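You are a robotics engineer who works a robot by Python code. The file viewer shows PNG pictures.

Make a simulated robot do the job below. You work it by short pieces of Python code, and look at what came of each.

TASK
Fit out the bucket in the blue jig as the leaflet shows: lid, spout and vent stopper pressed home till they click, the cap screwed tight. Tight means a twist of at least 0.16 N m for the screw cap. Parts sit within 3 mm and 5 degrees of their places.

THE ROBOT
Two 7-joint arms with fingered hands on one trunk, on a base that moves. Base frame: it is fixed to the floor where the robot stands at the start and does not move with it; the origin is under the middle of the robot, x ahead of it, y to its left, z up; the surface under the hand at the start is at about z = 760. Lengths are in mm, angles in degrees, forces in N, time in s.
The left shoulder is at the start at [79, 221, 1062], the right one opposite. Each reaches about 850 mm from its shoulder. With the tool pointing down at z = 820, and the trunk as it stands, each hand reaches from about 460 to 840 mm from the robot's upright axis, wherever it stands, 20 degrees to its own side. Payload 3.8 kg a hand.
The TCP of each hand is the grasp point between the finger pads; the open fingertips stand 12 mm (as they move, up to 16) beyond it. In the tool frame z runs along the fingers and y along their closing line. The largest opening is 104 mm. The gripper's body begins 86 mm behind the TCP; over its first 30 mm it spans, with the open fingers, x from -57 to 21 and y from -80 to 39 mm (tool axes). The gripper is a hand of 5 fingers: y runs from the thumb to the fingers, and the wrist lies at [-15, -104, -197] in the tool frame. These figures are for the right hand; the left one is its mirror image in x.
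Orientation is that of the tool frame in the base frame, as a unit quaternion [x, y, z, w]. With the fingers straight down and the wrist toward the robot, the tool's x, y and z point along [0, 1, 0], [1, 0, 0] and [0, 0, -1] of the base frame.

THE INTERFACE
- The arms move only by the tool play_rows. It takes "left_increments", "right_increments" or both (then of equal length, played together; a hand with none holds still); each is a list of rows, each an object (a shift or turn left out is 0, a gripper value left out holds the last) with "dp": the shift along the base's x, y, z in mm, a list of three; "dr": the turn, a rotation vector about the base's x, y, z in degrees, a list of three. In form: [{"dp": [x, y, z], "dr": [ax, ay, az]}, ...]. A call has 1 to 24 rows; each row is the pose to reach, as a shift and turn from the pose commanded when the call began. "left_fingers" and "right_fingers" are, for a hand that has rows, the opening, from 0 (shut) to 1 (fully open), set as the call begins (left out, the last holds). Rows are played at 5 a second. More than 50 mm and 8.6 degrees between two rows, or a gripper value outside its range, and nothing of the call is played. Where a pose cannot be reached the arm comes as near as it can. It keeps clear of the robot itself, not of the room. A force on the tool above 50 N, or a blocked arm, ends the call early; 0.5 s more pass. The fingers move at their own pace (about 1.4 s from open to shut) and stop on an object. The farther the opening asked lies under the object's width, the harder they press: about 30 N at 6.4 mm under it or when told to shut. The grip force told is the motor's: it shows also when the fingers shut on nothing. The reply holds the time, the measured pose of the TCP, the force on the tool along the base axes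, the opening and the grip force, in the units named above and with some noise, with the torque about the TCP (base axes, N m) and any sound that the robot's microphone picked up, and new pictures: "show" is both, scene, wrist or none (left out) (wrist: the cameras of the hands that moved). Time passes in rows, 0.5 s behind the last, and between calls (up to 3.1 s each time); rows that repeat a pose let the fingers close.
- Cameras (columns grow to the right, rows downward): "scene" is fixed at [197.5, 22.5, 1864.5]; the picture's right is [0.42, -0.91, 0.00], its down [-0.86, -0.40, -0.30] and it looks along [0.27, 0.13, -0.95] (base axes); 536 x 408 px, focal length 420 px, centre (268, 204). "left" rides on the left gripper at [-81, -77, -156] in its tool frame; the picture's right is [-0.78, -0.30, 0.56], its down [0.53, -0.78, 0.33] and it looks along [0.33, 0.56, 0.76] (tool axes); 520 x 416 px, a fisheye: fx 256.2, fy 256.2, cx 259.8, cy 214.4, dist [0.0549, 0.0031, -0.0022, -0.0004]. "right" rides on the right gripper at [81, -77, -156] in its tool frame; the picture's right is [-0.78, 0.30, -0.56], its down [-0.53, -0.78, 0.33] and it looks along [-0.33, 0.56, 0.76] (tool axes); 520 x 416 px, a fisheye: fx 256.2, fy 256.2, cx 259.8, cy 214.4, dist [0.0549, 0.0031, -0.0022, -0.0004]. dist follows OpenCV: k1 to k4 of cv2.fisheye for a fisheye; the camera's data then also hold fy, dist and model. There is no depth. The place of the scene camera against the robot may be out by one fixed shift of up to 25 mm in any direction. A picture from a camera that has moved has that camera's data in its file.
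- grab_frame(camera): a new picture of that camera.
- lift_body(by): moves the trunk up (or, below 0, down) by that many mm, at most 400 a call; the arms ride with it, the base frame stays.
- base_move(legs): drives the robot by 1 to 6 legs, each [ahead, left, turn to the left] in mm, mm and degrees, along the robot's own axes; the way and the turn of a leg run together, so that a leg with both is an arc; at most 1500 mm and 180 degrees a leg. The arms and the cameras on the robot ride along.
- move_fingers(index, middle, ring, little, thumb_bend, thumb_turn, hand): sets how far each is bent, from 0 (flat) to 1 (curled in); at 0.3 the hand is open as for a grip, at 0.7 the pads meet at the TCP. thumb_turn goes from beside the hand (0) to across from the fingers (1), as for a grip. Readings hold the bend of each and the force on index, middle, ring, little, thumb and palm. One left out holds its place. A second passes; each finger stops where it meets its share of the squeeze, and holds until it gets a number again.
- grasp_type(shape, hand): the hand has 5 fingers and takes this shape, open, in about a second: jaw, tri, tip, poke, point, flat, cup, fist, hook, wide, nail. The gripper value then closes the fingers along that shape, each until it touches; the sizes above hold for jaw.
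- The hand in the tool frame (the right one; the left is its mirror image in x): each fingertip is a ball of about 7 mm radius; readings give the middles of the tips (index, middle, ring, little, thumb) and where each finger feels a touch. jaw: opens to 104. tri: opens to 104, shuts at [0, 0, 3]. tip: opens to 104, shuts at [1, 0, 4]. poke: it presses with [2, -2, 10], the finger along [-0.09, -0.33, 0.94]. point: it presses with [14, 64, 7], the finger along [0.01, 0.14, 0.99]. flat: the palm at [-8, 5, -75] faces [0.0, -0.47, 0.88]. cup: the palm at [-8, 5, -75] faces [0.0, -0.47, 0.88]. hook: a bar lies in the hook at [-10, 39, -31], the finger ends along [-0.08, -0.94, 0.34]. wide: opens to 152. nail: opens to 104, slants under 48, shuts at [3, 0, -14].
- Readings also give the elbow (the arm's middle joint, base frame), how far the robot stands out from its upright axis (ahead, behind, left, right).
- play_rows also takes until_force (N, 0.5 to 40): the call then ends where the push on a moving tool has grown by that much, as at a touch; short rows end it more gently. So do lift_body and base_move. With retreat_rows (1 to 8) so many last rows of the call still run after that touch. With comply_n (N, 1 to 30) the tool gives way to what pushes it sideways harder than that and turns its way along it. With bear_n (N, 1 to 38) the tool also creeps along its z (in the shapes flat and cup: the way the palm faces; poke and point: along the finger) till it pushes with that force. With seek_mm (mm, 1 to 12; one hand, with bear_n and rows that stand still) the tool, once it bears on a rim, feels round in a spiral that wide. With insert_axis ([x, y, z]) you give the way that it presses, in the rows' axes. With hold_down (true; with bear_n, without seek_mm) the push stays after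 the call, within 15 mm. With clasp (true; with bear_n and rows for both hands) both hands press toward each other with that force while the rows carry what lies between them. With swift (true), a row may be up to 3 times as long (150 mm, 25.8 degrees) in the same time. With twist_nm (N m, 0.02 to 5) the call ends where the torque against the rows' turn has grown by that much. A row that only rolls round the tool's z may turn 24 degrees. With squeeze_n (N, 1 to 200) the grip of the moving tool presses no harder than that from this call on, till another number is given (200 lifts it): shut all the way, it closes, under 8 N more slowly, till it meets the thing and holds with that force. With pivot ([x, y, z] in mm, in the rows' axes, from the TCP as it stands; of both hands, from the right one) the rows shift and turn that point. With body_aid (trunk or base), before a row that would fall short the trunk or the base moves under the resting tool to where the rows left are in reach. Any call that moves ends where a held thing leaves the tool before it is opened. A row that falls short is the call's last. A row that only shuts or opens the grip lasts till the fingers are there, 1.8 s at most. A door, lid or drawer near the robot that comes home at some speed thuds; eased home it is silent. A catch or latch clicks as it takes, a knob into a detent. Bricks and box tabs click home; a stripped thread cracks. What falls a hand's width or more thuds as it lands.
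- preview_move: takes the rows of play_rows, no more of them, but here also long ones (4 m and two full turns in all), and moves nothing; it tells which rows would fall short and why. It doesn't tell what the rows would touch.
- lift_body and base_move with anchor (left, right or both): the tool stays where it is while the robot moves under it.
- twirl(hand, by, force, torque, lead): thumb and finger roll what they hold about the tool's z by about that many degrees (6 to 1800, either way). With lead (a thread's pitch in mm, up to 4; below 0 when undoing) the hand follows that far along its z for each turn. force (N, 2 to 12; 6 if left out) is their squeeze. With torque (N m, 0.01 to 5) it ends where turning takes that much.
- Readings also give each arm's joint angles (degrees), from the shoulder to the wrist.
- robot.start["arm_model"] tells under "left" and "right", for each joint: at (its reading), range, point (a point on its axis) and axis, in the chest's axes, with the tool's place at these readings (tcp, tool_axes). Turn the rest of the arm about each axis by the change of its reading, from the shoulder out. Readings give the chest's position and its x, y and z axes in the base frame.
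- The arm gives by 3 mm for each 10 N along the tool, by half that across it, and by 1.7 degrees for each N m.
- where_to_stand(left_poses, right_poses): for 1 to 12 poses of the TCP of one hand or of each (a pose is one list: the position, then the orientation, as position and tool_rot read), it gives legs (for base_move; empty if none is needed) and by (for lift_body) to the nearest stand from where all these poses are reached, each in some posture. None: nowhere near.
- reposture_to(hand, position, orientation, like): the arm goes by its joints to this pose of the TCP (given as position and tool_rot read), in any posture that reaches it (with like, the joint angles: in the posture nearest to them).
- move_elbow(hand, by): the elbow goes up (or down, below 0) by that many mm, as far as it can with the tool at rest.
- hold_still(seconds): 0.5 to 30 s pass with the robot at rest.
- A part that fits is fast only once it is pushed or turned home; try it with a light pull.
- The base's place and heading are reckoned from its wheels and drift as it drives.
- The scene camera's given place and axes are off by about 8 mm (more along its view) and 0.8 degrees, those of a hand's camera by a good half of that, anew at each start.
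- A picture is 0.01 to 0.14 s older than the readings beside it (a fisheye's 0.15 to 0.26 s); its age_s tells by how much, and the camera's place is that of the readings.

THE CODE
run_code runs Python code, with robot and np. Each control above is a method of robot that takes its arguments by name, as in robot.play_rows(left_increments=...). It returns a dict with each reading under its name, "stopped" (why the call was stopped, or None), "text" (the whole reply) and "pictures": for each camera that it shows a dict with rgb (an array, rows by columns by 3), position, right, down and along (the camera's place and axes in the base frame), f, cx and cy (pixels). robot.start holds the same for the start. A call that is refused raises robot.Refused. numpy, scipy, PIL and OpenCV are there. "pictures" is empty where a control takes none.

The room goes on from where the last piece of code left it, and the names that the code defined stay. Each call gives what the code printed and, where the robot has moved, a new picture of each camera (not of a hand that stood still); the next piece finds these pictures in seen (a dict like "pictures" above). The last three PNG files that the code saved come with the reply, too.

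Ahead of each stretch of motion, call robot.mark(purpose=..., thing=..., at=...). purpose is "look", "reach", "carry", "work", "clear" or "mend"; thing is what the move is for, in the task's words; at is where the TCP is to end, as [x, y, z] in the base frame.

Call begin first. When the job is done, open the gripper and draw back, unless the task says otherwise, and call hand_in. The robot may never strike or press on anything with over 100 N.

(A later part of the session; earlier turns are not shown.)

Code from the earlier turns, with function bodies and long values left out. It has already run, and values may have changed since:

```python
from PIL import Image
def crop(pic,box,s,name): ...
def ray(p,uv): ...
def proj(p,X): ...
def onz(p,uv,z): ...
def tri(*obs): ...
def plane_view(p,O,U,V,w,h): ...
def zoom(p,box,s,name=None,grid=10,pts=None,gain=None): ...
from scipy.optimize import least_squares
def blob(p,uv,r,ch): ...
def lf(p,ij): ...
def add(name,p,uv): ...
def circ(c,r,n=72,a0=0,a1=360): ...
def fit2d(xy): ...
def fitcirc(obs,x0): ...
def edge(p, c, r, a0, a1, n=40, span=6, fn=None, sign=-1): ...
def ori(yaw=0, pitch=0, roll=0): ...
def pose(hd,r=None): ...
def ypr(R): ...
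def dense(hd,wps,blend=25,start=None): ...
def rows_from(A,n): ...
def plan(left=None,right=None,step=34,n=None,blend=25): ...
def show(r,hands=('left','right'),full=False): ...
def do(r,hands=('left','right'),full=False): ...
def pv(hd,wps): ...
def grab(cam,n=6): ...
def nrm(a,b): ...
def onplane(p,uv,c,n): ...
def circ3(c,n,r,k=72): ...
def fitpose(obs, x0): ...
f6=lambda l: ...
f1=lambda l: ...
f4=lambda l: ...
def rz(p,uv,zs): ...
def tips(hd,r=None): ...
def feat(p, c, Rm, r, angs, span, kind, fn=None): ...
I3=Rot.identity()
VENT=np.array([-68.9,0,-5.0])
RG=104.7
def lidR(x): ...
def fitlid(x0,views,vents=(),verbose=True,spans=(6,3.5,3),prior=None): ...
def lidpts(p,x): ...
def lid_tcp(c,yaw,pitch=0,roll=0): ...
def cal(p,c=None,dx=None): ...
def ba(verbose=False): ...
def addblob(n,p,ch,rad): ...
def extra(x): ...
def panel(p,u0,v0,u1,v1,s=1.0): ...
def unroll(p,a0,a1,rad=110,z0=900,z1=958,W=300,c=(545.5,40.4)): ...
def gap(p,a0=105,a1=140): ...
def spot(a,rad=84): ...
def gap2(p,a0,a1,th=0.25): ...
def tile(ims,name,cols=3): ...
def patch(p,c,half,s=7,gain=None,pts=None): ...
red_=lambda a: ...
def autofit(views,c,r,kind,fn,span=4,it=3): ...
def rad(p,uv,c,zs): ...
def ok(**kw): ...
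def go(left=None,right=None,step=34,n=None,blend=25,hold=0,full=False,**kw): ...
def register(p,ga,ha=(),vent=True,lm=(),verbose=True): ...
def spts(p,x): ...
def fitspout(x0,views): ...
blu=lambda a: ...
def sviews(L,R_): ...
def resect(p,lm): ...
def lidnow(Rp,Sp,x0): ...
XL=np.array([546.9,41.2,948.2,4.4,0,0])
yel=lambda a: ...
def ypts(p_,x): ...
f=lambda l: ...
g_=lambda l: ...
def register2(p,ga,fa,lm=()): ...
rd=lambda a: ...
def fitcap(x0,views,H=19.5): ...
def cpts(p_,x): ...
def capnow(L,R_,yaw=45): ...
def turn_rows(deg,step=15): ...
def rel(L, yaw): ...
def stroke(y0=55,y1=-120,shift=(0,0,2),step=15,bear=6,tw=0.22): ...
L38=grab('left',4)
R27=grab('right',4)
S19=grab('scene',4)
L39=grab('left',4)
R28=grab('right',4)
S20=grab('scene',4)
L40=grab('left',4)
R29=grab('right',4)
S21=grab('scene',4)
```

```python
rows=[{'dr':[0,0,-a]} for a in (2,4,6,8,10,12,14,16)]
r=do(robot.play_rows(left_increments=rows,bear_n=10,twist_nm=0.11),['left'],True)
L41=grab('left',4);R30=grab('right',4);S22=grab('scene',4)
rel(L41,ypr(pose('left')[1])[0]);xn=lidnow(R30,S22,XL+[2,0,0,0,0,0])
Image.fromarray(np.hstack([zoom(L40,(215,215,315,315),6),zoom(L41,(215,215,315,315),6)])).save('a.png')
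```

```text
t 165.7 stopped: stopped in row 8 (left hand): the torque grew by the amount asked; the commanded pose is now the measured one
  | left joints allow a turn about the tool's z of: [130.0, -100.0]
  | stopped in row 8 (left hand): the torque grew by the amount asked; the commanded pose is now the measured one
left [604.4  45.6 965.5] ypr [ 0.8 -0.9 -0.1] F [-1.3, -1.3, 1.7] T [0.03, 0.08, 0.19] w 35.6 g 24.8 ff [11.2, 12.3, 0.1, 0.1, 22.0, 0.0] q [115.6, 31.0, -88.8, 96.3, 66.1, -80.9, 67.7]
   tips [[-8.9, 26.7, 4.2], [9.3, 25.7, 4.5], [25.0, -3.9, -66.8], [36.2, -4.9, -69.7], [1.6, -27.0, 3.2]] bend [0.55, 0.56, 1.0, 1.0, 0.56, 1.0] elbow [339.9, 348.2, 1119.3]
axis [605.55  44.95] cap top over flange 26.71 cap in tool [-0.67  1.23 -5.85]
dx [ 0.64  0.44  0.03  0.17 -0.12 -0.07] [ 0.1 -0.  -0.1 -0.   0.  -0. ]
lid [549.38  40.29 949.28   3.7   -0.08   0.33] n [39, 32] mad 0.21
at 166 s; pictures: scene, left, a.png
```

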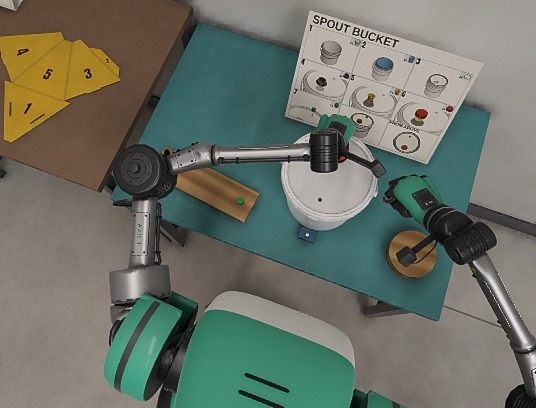

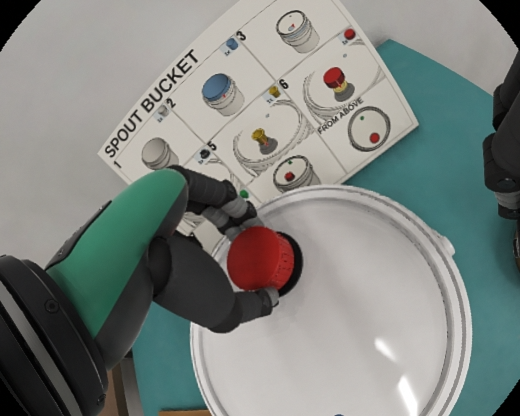

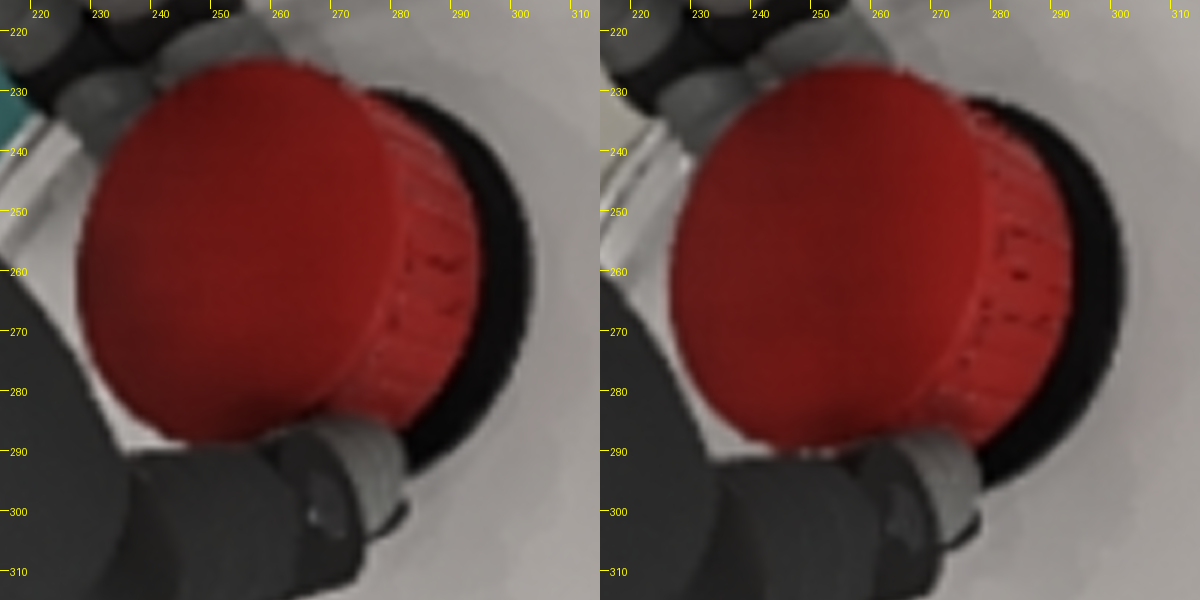

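```python
r=do(robot.play_rows(left_increments=[{'dp':[-2,0.2,1.5],'dr':[0,0,0.5]},{'dp':[-4.3,0.4,1.5],'dr':[0,0,1]},{'dp':[-4.3,0.4,0],'dr':[0,0,1]}]),['left'])
robot.mark(purpose='clear',thing='screw cap',at=[600,46,998])
r=do(robot.play_rows(left_increments=[{'dp':[0,0,z]} for z in (0,0,4,16,32)],left_fingers=0.56),['left'])
robot.mark(purpose='reach',thing='vent stopper',at=[444,232,782])
RS=ori(-15)
r=go(left=[([560,100,1005],ori(-5)),([450,232,985],RS),([444.2,232.2,870],RS),([444.2,232.2,808],RS)],left_fingers=0.32,step=34,blend=25,full=True)
L42=grab('left',6);R31=grab('right',6);S23=grab('scene',6)
xn=lidnow(R31,S23,XL)
gn=lambda a:a[...,1]-a[...,0]
e_=feat(L42,np.array([444.2,232.2,783]),I3,8.7,np.r_[-30:150:10],3,-1,fn=gn);print(fit2d(onz(cal(L42),e_,783)[:,:2]))
zoom(L42,(220,200,320,310),9,'a.png',pts=[proj(cal(L42),tips('left')),proj(cal(L42),circ([444.2,232.2,783],8.7,24)),proj(cal(L42),circ([444.2,232.2,771],8.7,24))])
zoom(R31,(205,105,285,185),11,'b.png',gain=(0,200))
```

```text
t 166.5 stopped: None
  | left joints allow a turn about the tool's z of: [130.0, -100.0]
left [601.2  46.2 966.5] ypr [ 1.6 -1.  -0. ] F [-0.2, -2.2, 2.0] T [-0.01, 0.03, 0.05] w 35.4 g 24.9 ff [11.3, 12.9, 0.0, 0.0, 22.2, 0.0] q [115.7, 31.2, -88.7, 97.1, 66.0, -81.7, 68.9]
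t 169.2 stopped: None
  | left joints allow a turn about the tool's z of: [130.0, -100.0]
left [600.6  47.9 996.2] ypr [ 1.5 -0.7 -0.1] F [0.1, 0.0, -0.5] T [0.01, -0.03, -0.02] w 57.4 g 0.1 ff [0.0, 0.1, 0.0, 0.0, 0.0, 0.0] q [117.7, 30.4, -86.3, 95.1, 68.3, -84.1, 66.4]
t 172.7 stopped: None
  | left joints allow a turn about the tool's z of: [210.0, -120.0]
left [445.8 230.3 807.8] ypr [-14.8  -0.2   0. ] F [0.2, -0.1, 0.4] T [-0.03, -0.04, 0.02] w 33.4 g 0.1 ff [0.1, 0.0, 0.0, 0.0, 0.0, 0.0] q [92.2, 86.2, -91.5, 137.5, 52.9, -53.8, 47.8]
   tips [[-9.1, 23.2, 4.1], [8.8, 24.3, 3.2], [25.5, -7.4, -55.7], [36.3, -8.3, -61.5], [0.1, -25.0, 3.4]] bend [0.57, 0.57, 0.95, 0.96, 0.57, 1.0] elbow [124.0, 510.6, 1054.2]
dx [ 0.47  0.01 -0.42  0.14 -0.01 -0.1 ] [ 0.2  0.1 -0.2  0.   0.  -0.1]
lid [545.36  41.66 949.75   1.38  -0.11   0.38] n [41, 32] mad 0.12
(array([444.8, 232.1]), np.float64(8.684971560797829))
at 173 s; pictures: scene, left, a.png, b.png
```

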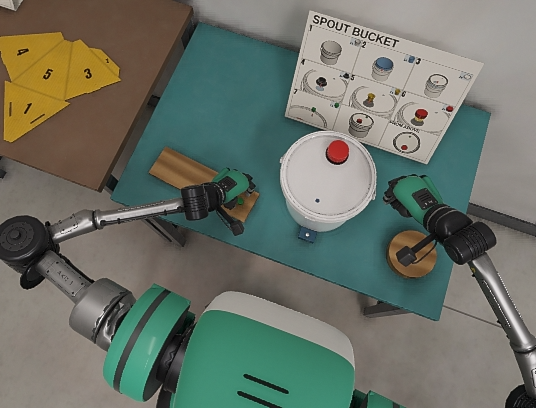

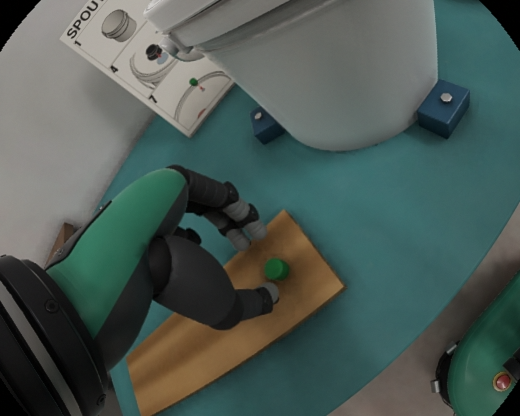

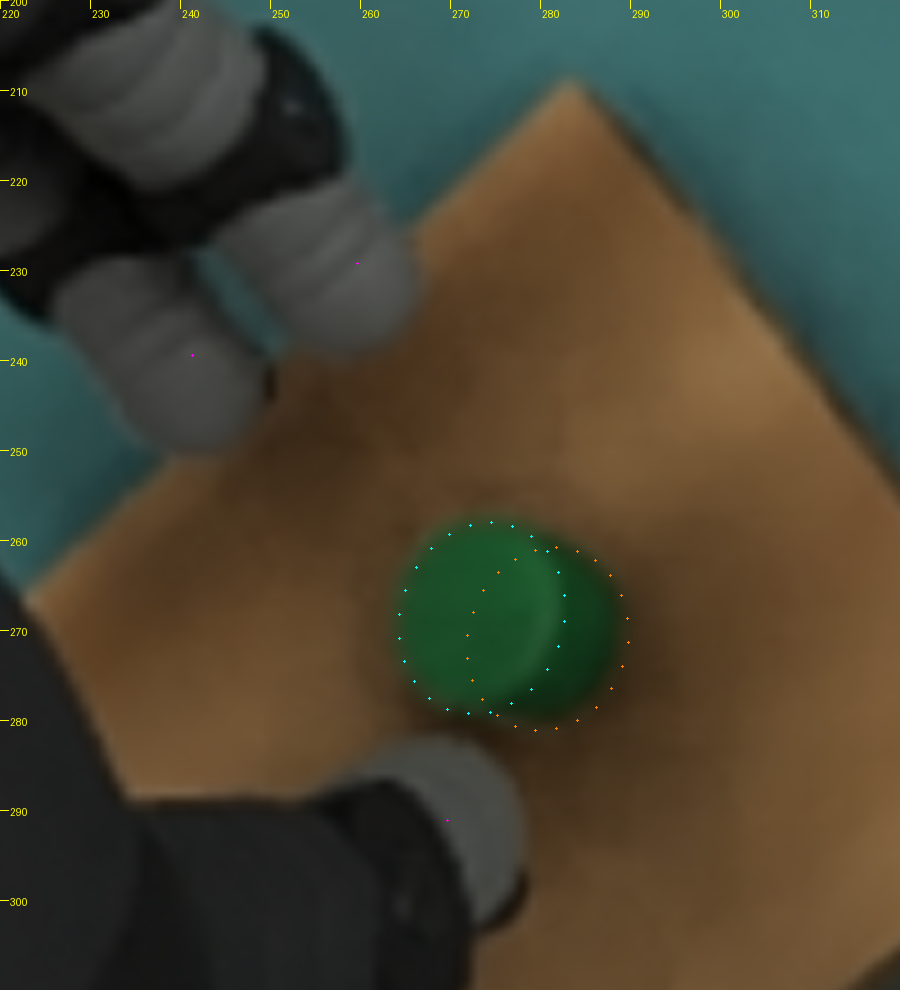

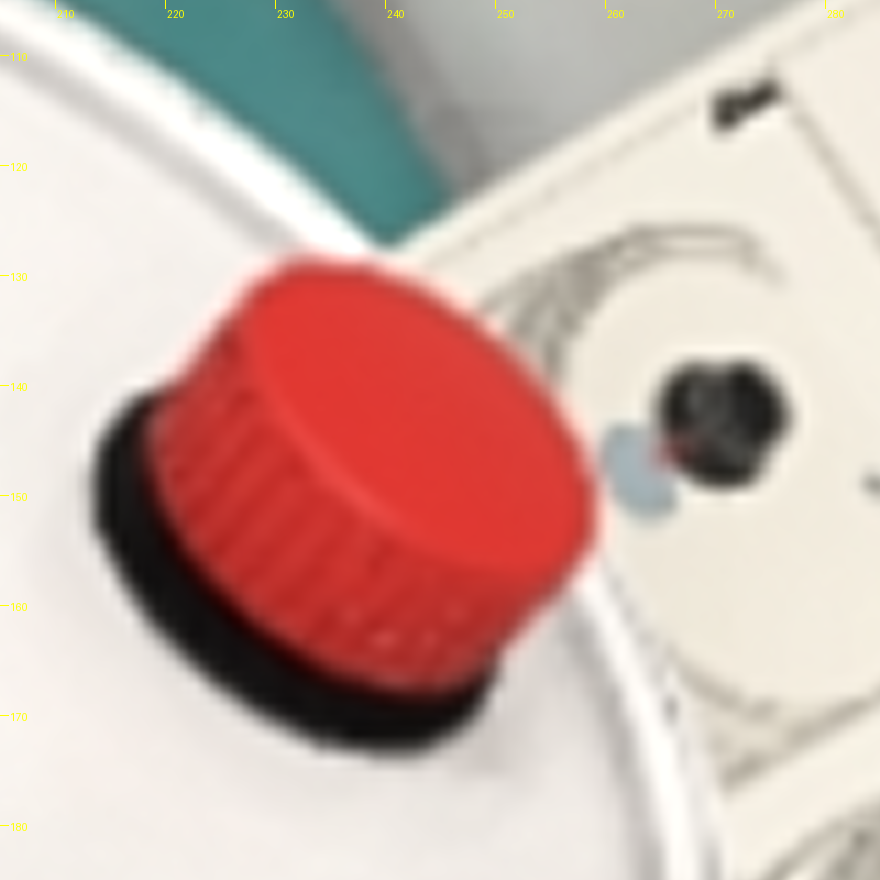

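```python
g=np.array([444.8,232.1,783.7])-RS.apply([0,1,0])
r=go(left=[(g,RS)],step=12)
print(tips('left').round(1))
L43=grab('left',4)
zoom(L43,(220,200,320,310),9,'a.png',pts=[proj(cal(L43),tips('left')),proj(cal(L43),circ([444.5,232.2,783],8.7,24)),proj(cal(L43),circ([444.5,232.2,773],8.7,24))])
```

```text
t 174.4 stopped: None
  | left joints allow a turn about the tool's z of: [210.0, -120.0]
left [441.7 233.  783. ] ypr [-15.4  -0.3  -0. ] F [-0.3, 0.3, 2.9] T [-0.02, 0.07, -0.02] w 33.8 g 0.0 ff [0.0, 0.2, 0.0, 0.0, 2.5, 0.0] q [89.0, 86.2, -93.4, 136.6, 48.3, -50.6, 49.0]
[[461.7 218.1 779. ]
 [467.5 235.  779.9]
 [441.1 259.7 838.6]
 [443.1 270.3 844.4]
 [417.6 239.7 779.5]]
at 174 s; pictures: scene, left, a.png
```

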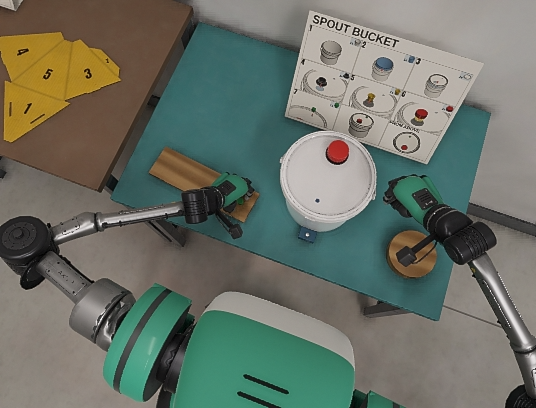

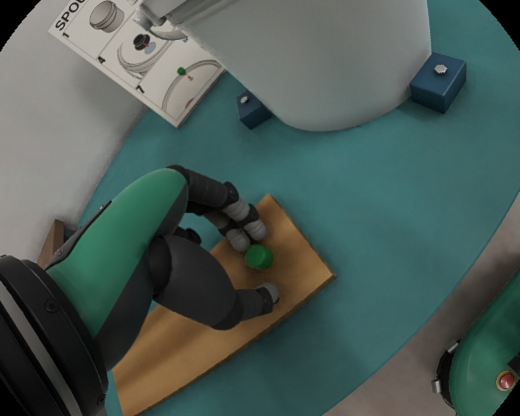

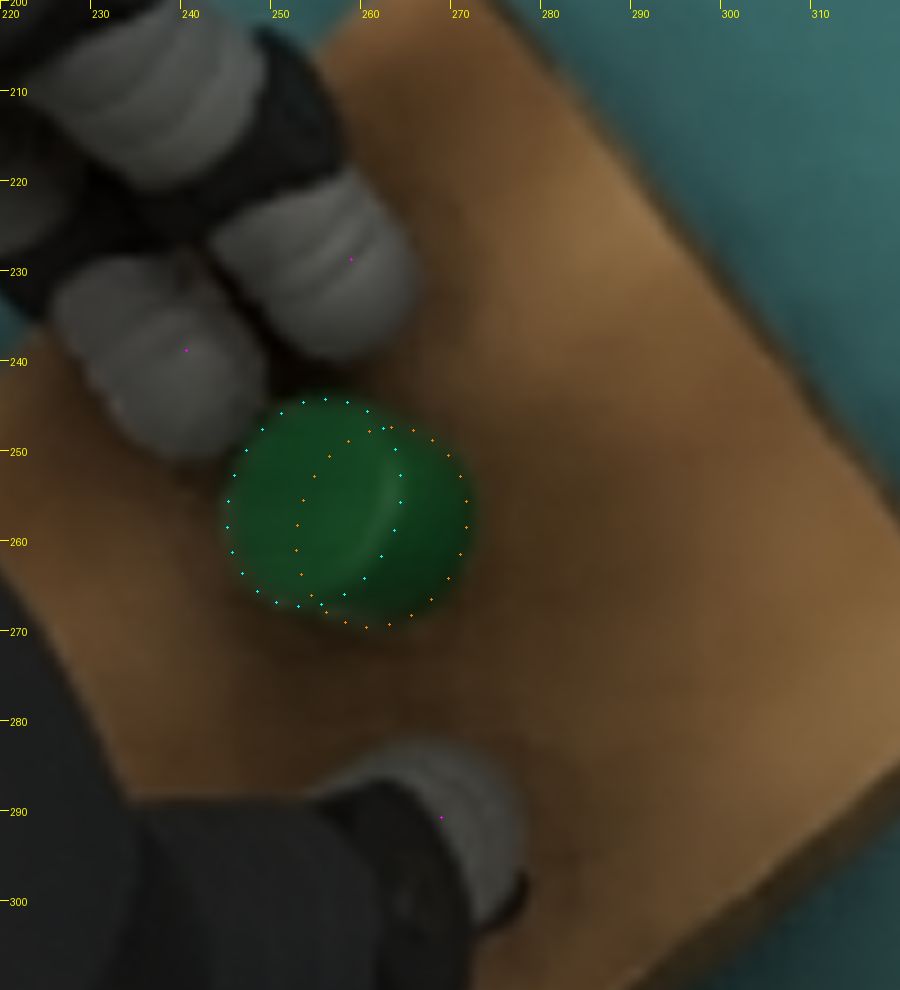

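```python
d=RS.apply([0,1.5,0])+[0,0,2.6]
r=do(robot.play_rows(left_increments=[{'dp':d.tolist()}]*6,left_fingers=0.0,squeeze_n=16),['left'],True)
L44=grab('left',3)
robot.mark(purpose='carry',thing='vent stopper',at=[477,40,956])
r=do(robot.play_rows(left_increments=[{'dp':[0,0,z]} for z in (4,10,20,34)]),['left'],True)
L45=grab('left',4);R32=grab('right',4)
Image.fromarray(np.hstack([zoom(L44,(225,215,300,305),8,gain=(0,140)),zoom(L45,(225,215,300,305),8,gain=(0,140))])).save('a.png')
patch(R32,pose('left')[0],25,16).save('b.png')
```

```text
t 176.1 stopped: None
  | left joints allow a turn about the tool's z of: [210.0, -120.0]
left [443.3 233.7 785.2] ypr [-15.4  -0.3  -0. ] F [0.9, -0.2, 0.4] T [-0.04, 0.04, -0.01] w 10.5 g 12.3 ff [5.5, 4.0, 0.1, 0.0, 9.5, 0.0] q [89.2, 85.9, -93.1, 136.3, 48.8, -50.8, 48.8]
   tips [[-9.1, 10.5, 3.7], [9.4, 9.9, 4.2], [25.0, -6.6, -58.0], [36.3, -8.0, -65.3], [0.1, -14.2, 2.4]] bend [0.67, 0.68, 0.97, 0.98, 0.64, 1.0] elbow [125.2, 510.2, 1051.9]
t 177.4 stopped: None
  | left joints allow a turn about the tool's z of: [210.0, -120.0]
left [444.6 232.7 820. ] ypr [-15.4  -0.3  -0. ] F [-0.4, 0.0, -0.4] T [-0.01, -0.01, 0.01] w 9.5 g 15.8 ff [7.1, 6.4, 0.0, 0.0, 14.0, 0.0] q [92.1, 87.1, -89.1, 137.9, 55.8, -54.7, 45.7]
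   tips [[-8.3, 9.5, 3.9], [8.5, 9.3, 4.5], [24.5, -4.7, -64.7], [37.5, -5.8, -69.7], [-0.3, -14.3, 1.9]] bend [0.67, 0.68, 1.0, 1.0, 0.65, 1.0] elbow [120.2, 513.3, 1057.4]
at 177 s; pictures: scene, left, a.png, b.png
```

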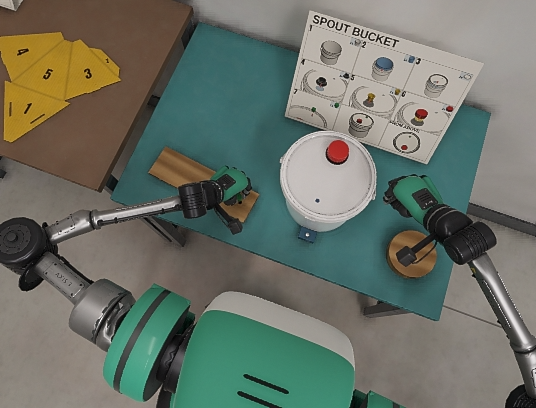

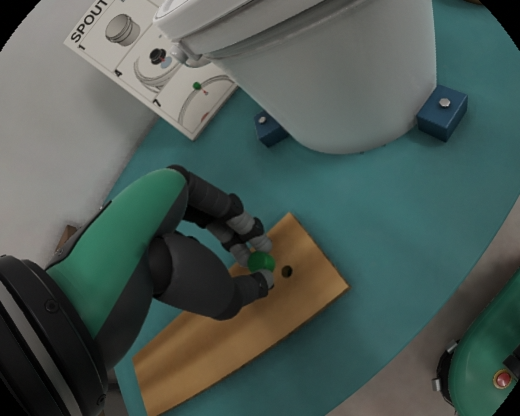

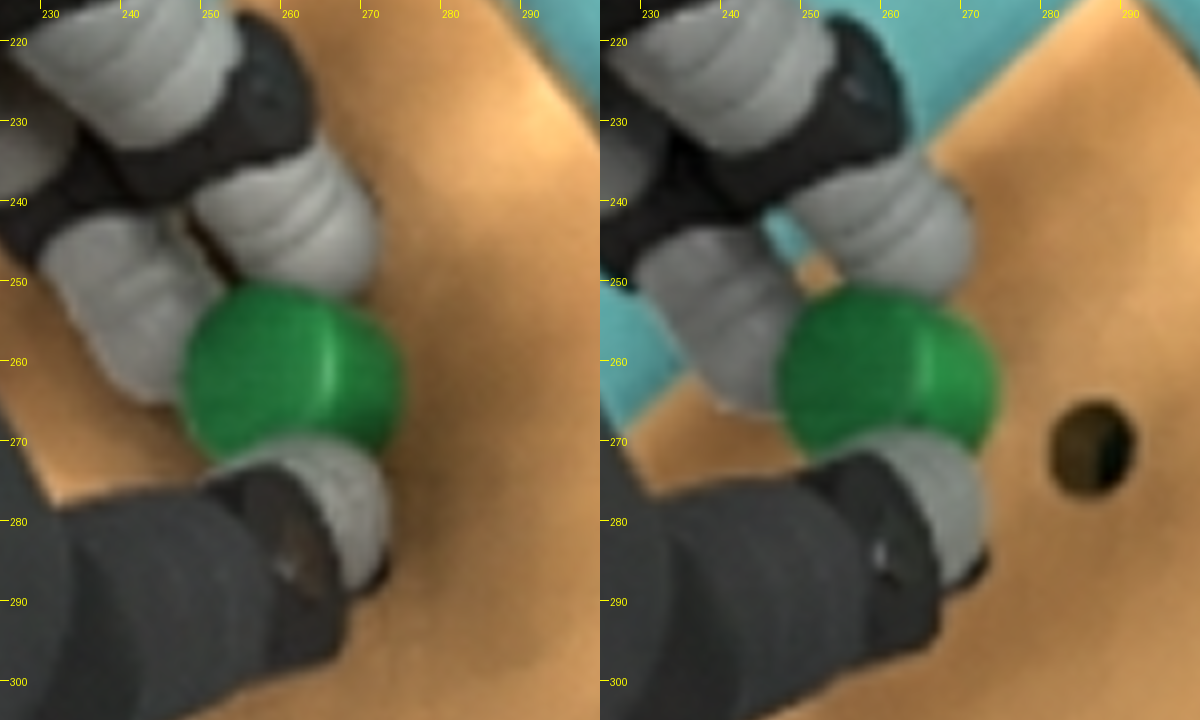

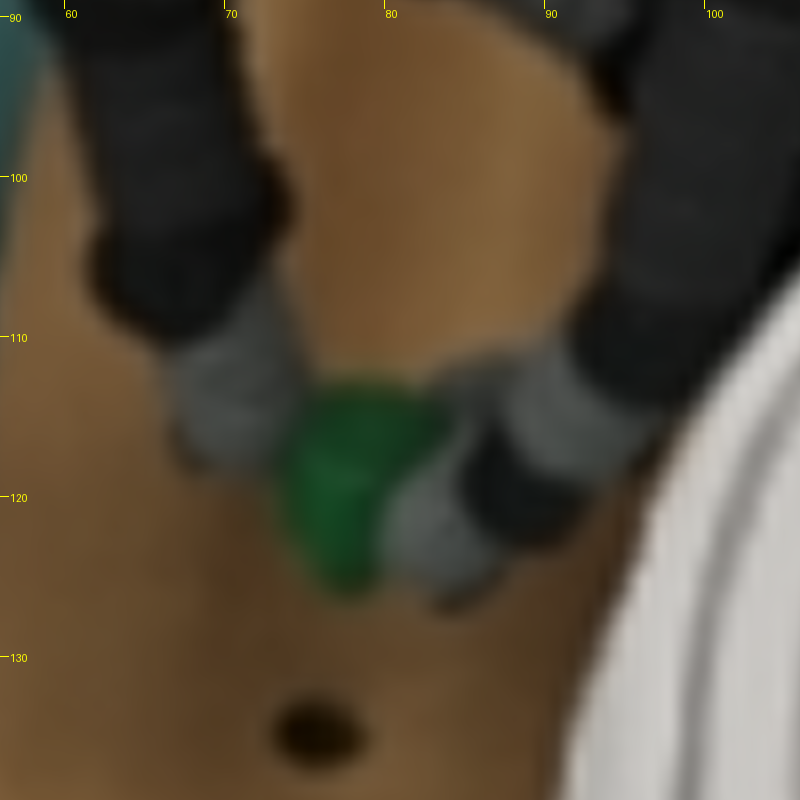

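```python
XL=np.array([545.4,41.6,948.3,1.4,0,0]);VC=XL[:3]+lidR(XL).apply(VENT)
V_,e=tri((cal(R31),blob(R31,blob(R31,proj(cal(R31),VC)[0],9,'k'),8,'k')),(cal(S23),blob(S23,blob(S23,proj(cal(S23),VC)[0],5,'k'),4,'k')));print(VC,V_,e)
p,R=pose('left')
r=go(left=[([446,225,900],RS),([452,190,995],RS),([477,40.5,995],RS),([477,40,972],RS)],step=32,blend=20,full=True)
L46=grab('left',6);R33=grab('right',6)
zoom(L46,(235,230,315,300),13,'a.png',gain=(0,220))
patch(R33,[477,40,953],25,18,gain=(0,220)).save('b.png')
```

```text
[476.52  39.92 943.3 ] [477.57  40.51 944.21] [array([ 0., -0.]), array([-0.,  0.])]
t 180.9 stopped: None
  | left joints allow a turn about the tool's z of: [210.0, -140.0]
left [474.8  38.6 972.6] ypr [-14.8   0.4   0. ] F [0.2, -0.1, -0.1] T [-0.02, -0.02, 0.02] w 9.6 g 16.1 ff [7.8, 7.4, 0.1, 0.1, 14.3, 0.1] q [112.2, 42.1, -79.2, 123.1, 70.7, -85.7, 66.3]
   tips [[-9.4, 9.6, 3.8], [9.0, 10.0, 4.6], [24.6, -5.1, -66.1], [37.5, -5.8, -69.7], [1.1, -13.5, 1.9]] bend [0.67, 0.68, 1.0, 1.0, 0.65, 1.0] elbow [310.8, 396.1, 1104.6]
at 181 s; pictures: scene, left, a.png, b.png
```

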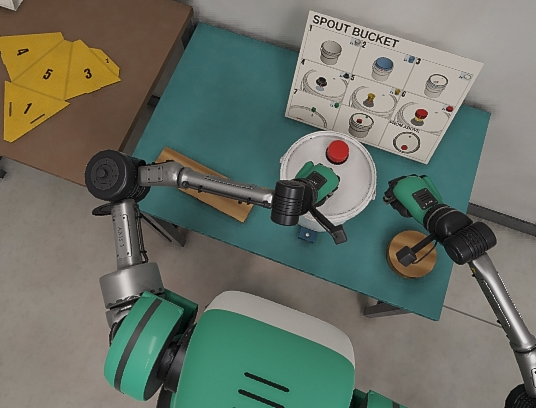

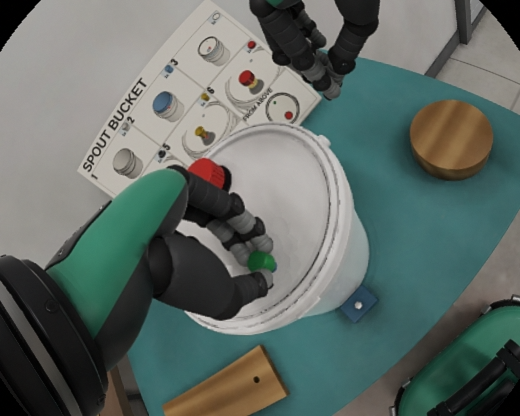

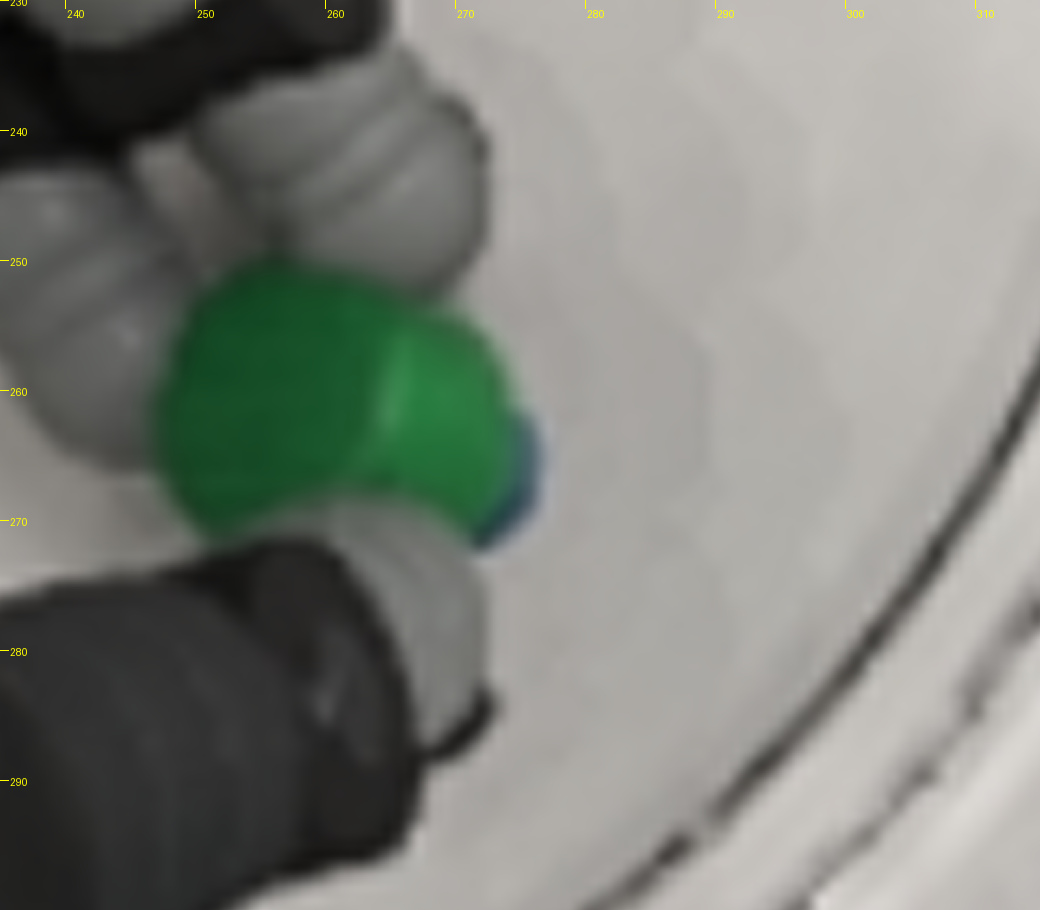

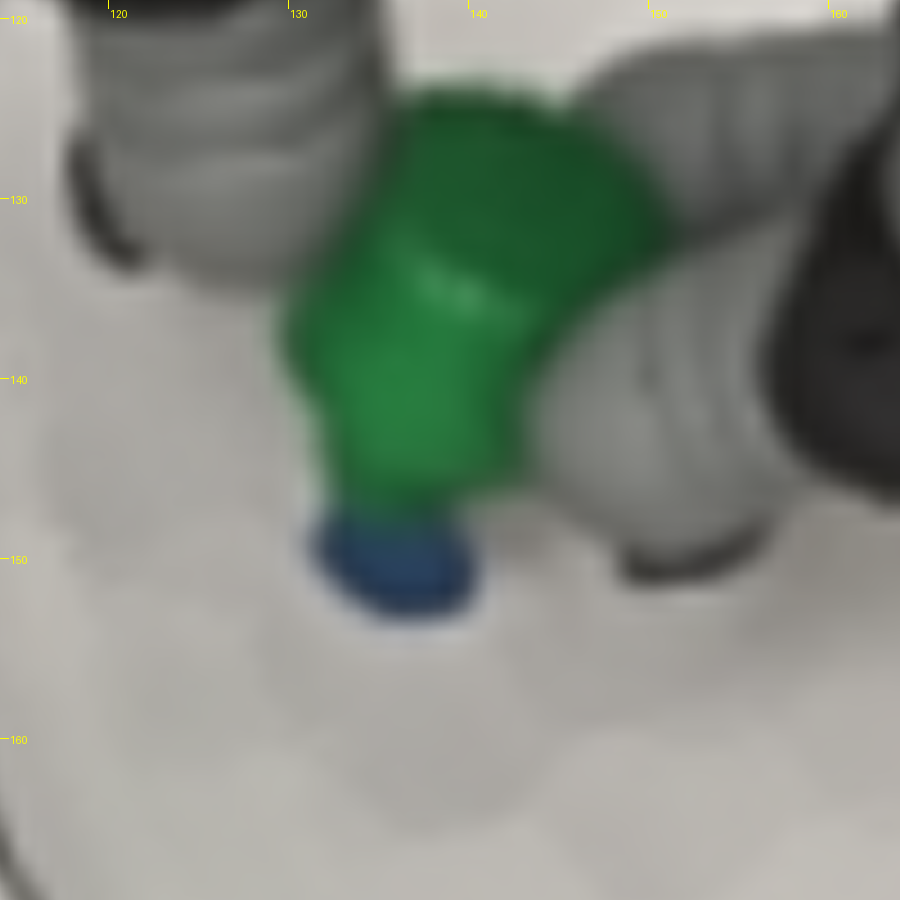

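```python
VC=np.array([477.2,40.3,943.3]);XL[:2]+=VC[:2]-(XL[:3]+lidR(XL).apply(VENT))[:2]
resect(R33,[('bolt','w',6),('bolt3','w',5)])
ev=feat(R31,VC,I3,5.3,np.r_[0:360:15],3,1,fn=red_);c_,RV=fit2d(onz(cal(R31),ev,VC[2])[:,:2]);print('vent R31',c_,RV)
def reg3(p,ga,va):
    p['dx']=np.zeros(6)
    for it in range(3):
        ob=[(feat(p,XL[:3],I3,RG,ga,3.5,'valley'),XL[:3],RG,0.4),(feat(p,VC,I3,RV,va,3 if it==0 else 2,1,fn=red_),VC,RV,2.0)]
        def res(d):
            q=cal(p,dx=d);out=[d/[1.2,1.2,1.2,.25,.25,.25]*0.3]
            for uv,c,r_,w_ in ob: out.append(w_*(np.hypot(*(onz(q,uv,c[2])[:,:2]-c[:2]).T)-r_))
            return np.concatenate(out)
        s=least_squares(res,p['dx'],loss='cauchy',f_scale=0.4);p['dx']=s.x
    print('dx',s.x,'mad',np.median(np.abs(s.fun[6:])).round(2),[len(o[0]) for o in ob],s.fun[-len(ob[1][0]):].round(1))
u0,v0=114,119
reg3(L46,np.r_[-80:-30:4,150:280:4],np.r_[170:260:10]);reg3(R33,np.r_[130:330:5],np.r_[150:330:15])
sl=np.array([(157,420),(180,320),(215,275),(280,254),(360,272),(460,312),(500,360),(513,410),(500,495),(200,532),(170,480)])/13+(235,230)
sr=np.array([(460,85),(540,95),(620,150),(672,230),(281,330),(300,385),(322,450),(345,505),(400,525),(470,497),(520,485)])/18+(u0,v0)
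def prof(L):
    h=np.r_[0,-0.3,-1,np.linspace(-2,-10,9),-10.7,-11,-11.01,np.linspace(-12,-L+1,8),-L]
    r_=np.r_[7.7,8.3,8.7,np.full(9,8.7),8.6,8.3,5,np.full(8,4.9),4.2];return h,r_
def silres(x,obs):
    n_=nrm(*x[3:5]);h,r_=prof(x[5]);out=[]
    for p,uv in obs:
        q=cal(p);D=np.array([np.linalg.norm(onplane(q,uv,x[:3]+hh*n_,n_)-(x[:3]+hh*n_),axis=1)-rr for hh,rr in zip(h,r_)]);out.append(D.min(0))
    return np.concatenate(out+[x[3:5]/12])
p,R=pose('left')
s=least_squares(silres,[p[0],p[1],p[2]-2.2,0,0,19],args=([(L46,sl),(R33,sr)],),loss='soft_l1',f_scale=0.3);xg=s.x;n_=nrm(*xg[3:5])
print(xg,s.fun.round(1),'tip',xg[:3]-xg[5]*n_)
def gpts(p_,x):
    n_=nrm(*x[3:5]);return [proj(cal(p_),circ3(x[:3]+h_*n_,n_,r_,24)) for r_,h_ in [(8.5,-0.5),(8.6,-10.7),(4.5,-x[5])]]+[proj(cal(p_),circ(VC,RV,20))]
zoom(L46,(235,230,315,300),13,'a.png',gain=(0,220),pts=gpts(L46,xg))
zoom(R33,(114,119,164,169),18,'b.png',gain=(0,220),pts=gpts(R33,xg))
```

```text
dx [ 0.49  0.43 -0.53  0.08 -0.03 -0.04] [ 0.2 -0.  -0.2 -0. ]
vent R31 [478.08  41.43] 4.7046225749870665
dx [ 0.1   2.05 -0.73 -0.99 -0.18  0.08] mad 0.11 [46, 9] [-0.3 -0.3 -0.3  0.1  0.1 -0.1 -0.3 -0.   0.2]
dx [ 0.43  1.99  0.42 -0.5  -0.03  0.06] mad 0.16 [37, 12] [-0.1 -0.1  0.1  0.1 -0.2 -0.4 -0.2  0.2 -0.2 -0.   0.2  0.2]
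[473.16  37.07 972.99  -2.4   -1.83  19.94] [-0.1  0.2  0.4 -0.3 -0.6 -0.1  0.2  0.4 -0.1  0.3 -0.1 -0.   0.4  0.1  0.5  0.1  0.2 -0.4  0.3  0.1 -0.6  1.  -0.2 -0.2] tip [473.99  37.7  953.08]
at 181 s; pictures: a.png, b.png
```

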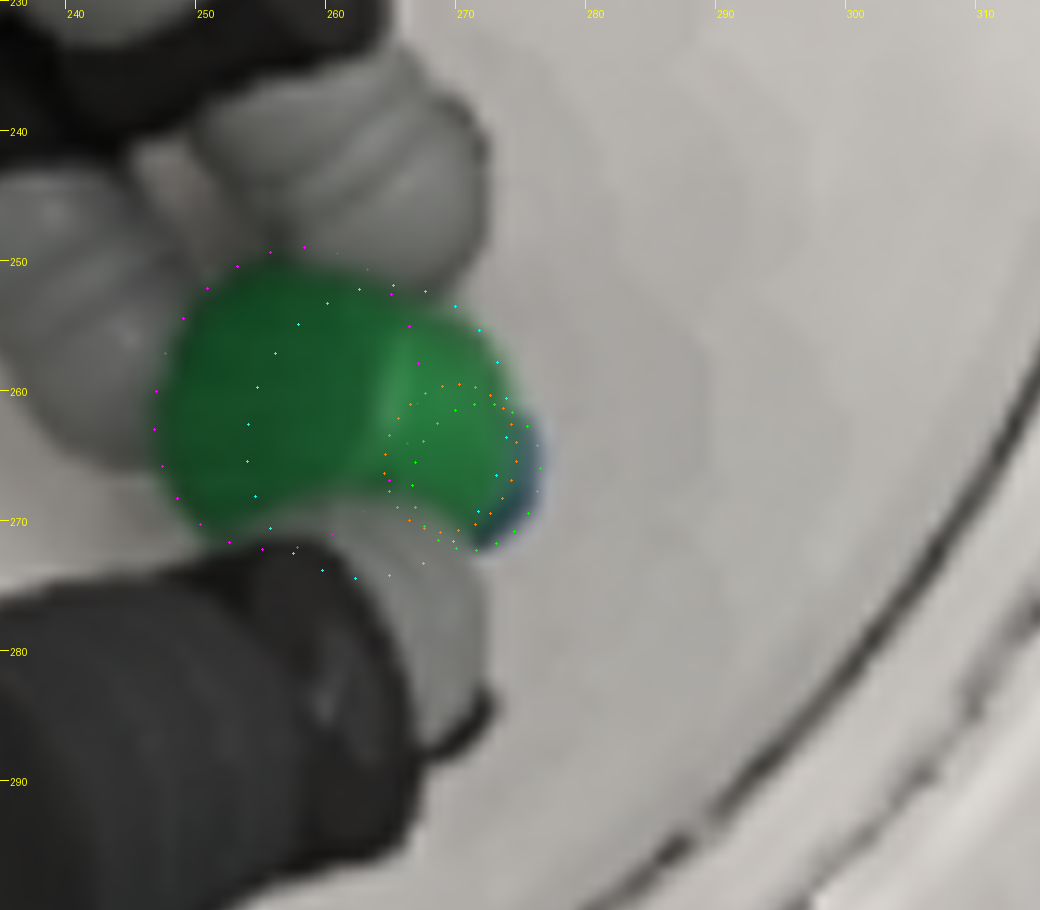

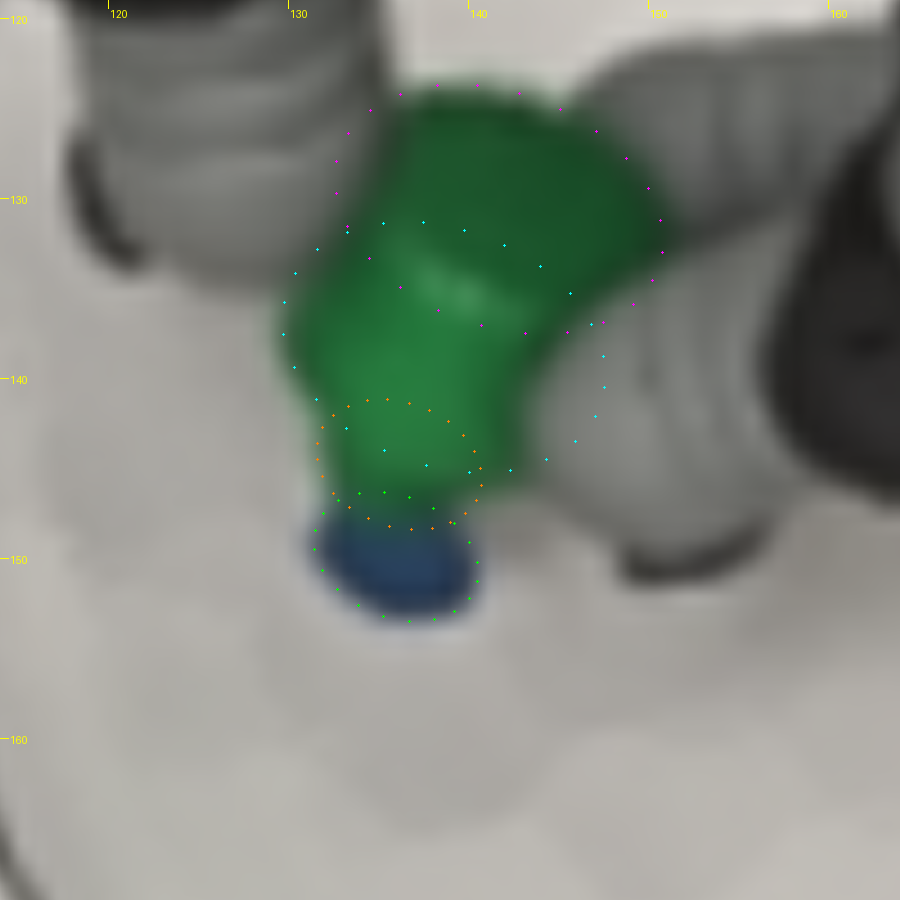

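```python
for zt in (972.5,971.3,970):
    s=least_squares(lambda x:np.r_[silres(x,[(L46,sl),(R33,sr)]),(x[2]-zt)*3],xg,loss='soft_l1',f_scale=0.3);x_=s.x;print(zt,x_,s.cost.round(2),'tip',x_[:3]-x_[5]*nrm(*x_[3:5]))
    if zt==971.3: d=VC[:2]-(x_[:3]-x_[5]*nrm(*x_[3:5]))[:2]
print(d)
rows=[{'dp':[d[0]*f_,d[1]*f_,-z]} for f_,z in [(0.8,1.5),(1,3.5),(1,6),(1,8),(1,10),(1,12),(1,14),(1,16),(1,18),(1,20)]]
r=do(robot.play_rows(left_increments=rows,until_force=2.5),['left'],True)
L47=grab('left',6);R34=grab('right',6)
L47['dx']=L46['dx'];R34['dx']=R33['dx']
xh=np.r_[VC[:2],VC[2]+11,0,0,20]
zoom(L47,(235,230,315,300),13,'a.png',gain=(0,220),pts=gpts(L47,xh))
zoom(R34,(114,119,164,169),18,'b.png',gain=(0,220),pts=gpts(R34,xh))
```

```text
972.5 [473.47  37.22 972.53  -2.03  -2.85  19.97] 1.08 tip [474.17  38.21 952.6 ]
971.3 [474.32  37.68 971.38  -0.43  -4.19  19.77] 1.59 tip [474.47  39.12 951.66]
970 [475.07  38.15 970.25   0.69  -6.23  19.88] 2.51 tip [474.83  40.31 950.49]
[2.73 1.18]
t 183.2 stopped: stopped in row 9 (left hand): the force on the tool changed by as much as was asked; the commanded pose now lies on the row's line, as far along as the tool got
  | left joints allow a turn about the tool's z of: [210.0, -140.0]
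  | heard: snap
  | stopped in row 9 (left hand): the force on the tool changed by as much as was asked; the commanded pose now lies on the row's line, as far along as the tool got
left [478.4  41.4 957.9] ypr [-14.8   0.4   0. ] F [-0.1, 0.2, -0.4] T [-0.04, -0.02, -0.03] w 10.0 g 16.5 ff [8.0, 6.7, 0.0, 0.0, 14.8, 0.0] q [111.0, 42.8, -81.2, 123.5, 68.6, -83.6, 66.5]
   tips [[-9.4, 9.6, 3.8], [8.5, 8.5, 3.3], [24.6, -4.0, -65.7], [37.5, -5.8, -69.7], [-0.4, -14.1, 2.1]] bend [0.68, 0.69, 1.0, 1.0, 0.64, 1.0] elbow [308.1, 398.2, 1099.6]
at 183 s; pictures: scene, left, a.png, b.png
```

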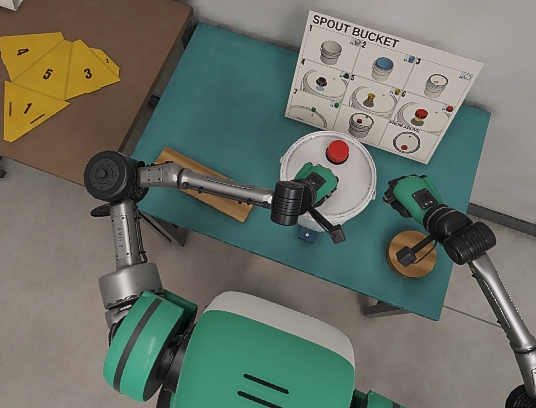

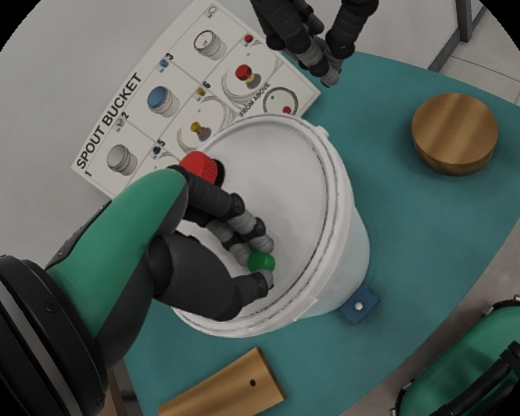

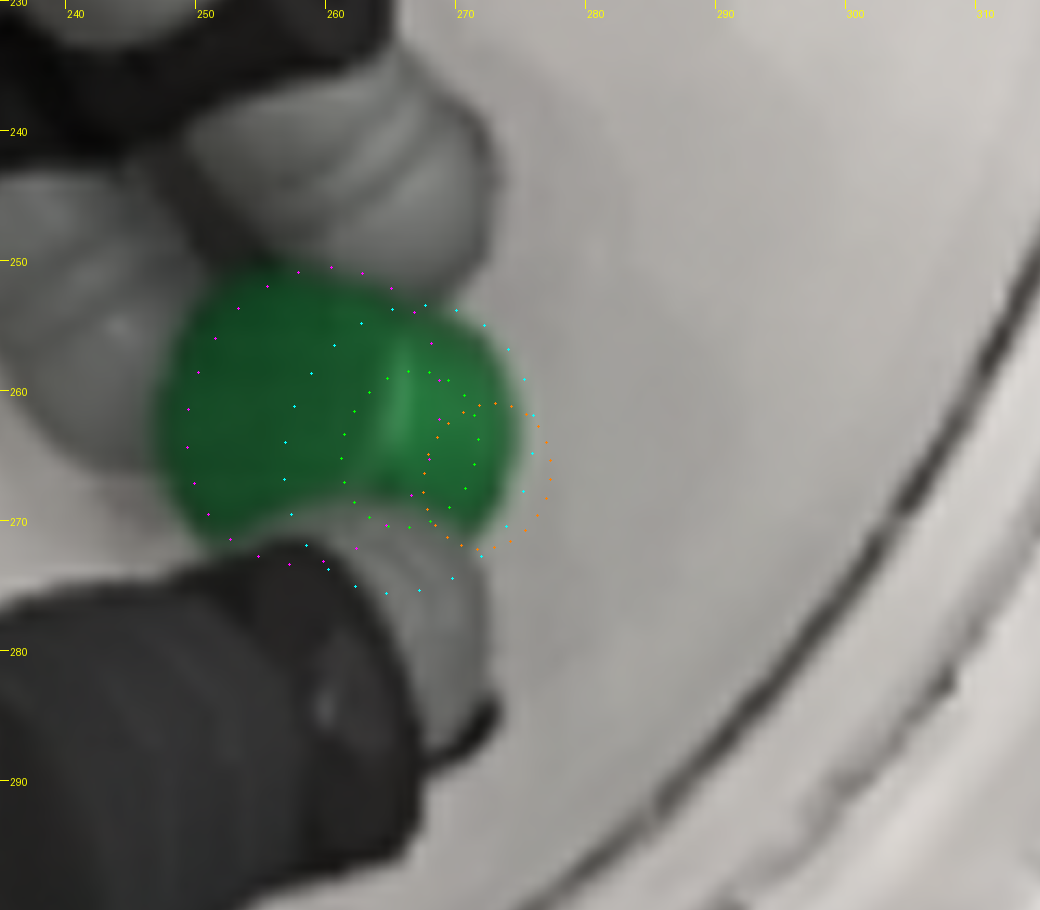

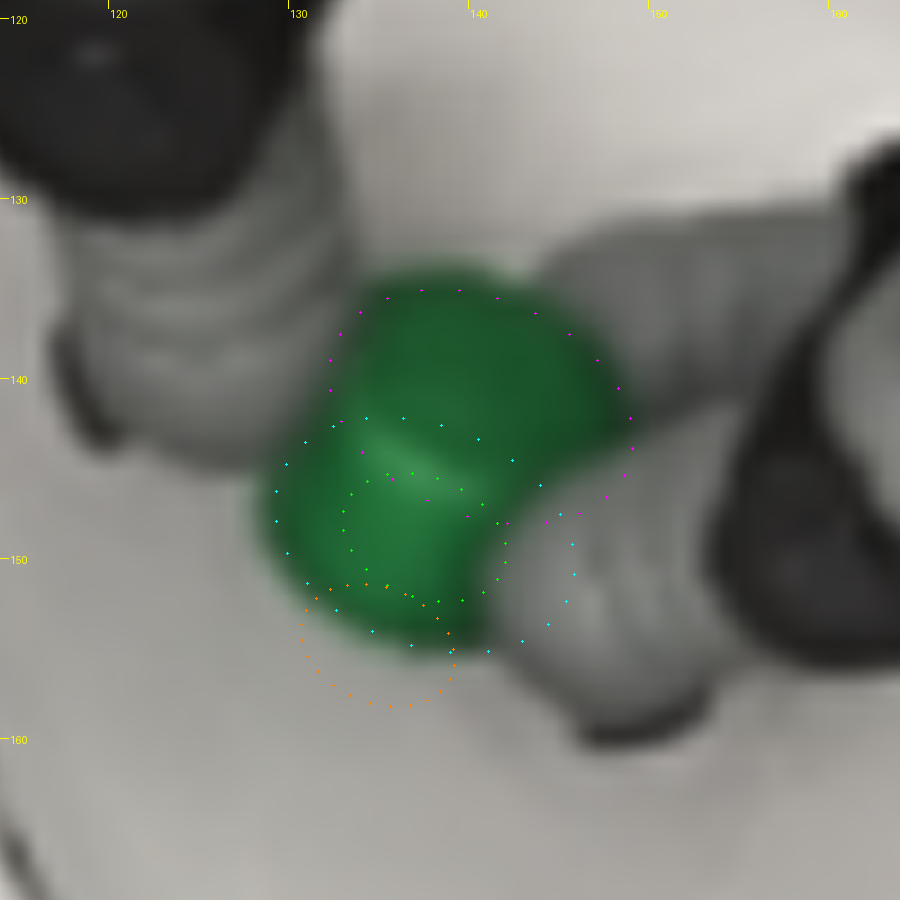

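```python
robot.mark(purpose='work',thing='vent stopper',at=[478,38,958])
p,R=pose('left');piv=[68.9,1.6,0]
rows=[{'dp':[0,0,z],'dr':[0,0,a]} for z,a in [(-3,0),(-6,0),(-6,0),(-2,0),(2,0.8),(4,2),(4,3),(4,3),(4,3),(4,3)]]
r=do(robot.play_rows(left_increments=rows,pivot=piv),['left'],True);print(r.get('left_mean force'))
L48=grab('left',4);R35=grab('right',6);S24=grab('scene',6)
Image.fromarray(np.hstack([zoom(R34,(60,80,280,300),3),zoom(R35,(60,80,280,300),3)])).save('a.png')
```

```text
t 185.3 stopped: None
  | left joints allow a turn about the tool's z of: [210.0, -140.0]
left [480.   38.2 962. ] ypr [-11.8   0.3   0.1] F [1.3, 0.3, -3.6] T [0.02, -0.01, -0.04] w 9.3 g 16.0 ff [10.5, 9.1, 0.0, 0.0, 12.8, 0.1] q [111.4, 41.2, -81.1, 122.9, 68.0, -86.0, 69.9]
   tips [[-9.1, 10.3, 3.7], [10.1, 10.1, 4.5], [24.6, -4.0, -65.7], [37.5, -5.8, -69.7], [0.1, -12.6, 1.8]] bend [0.67, 0.68, 1.0, 1.0, 0.64, 1.0] elbow [313.9, 393.4, 1103.0]
[1.3, 0.03, -3.69]
at 185 s; pictures: scene, left, a.png
```

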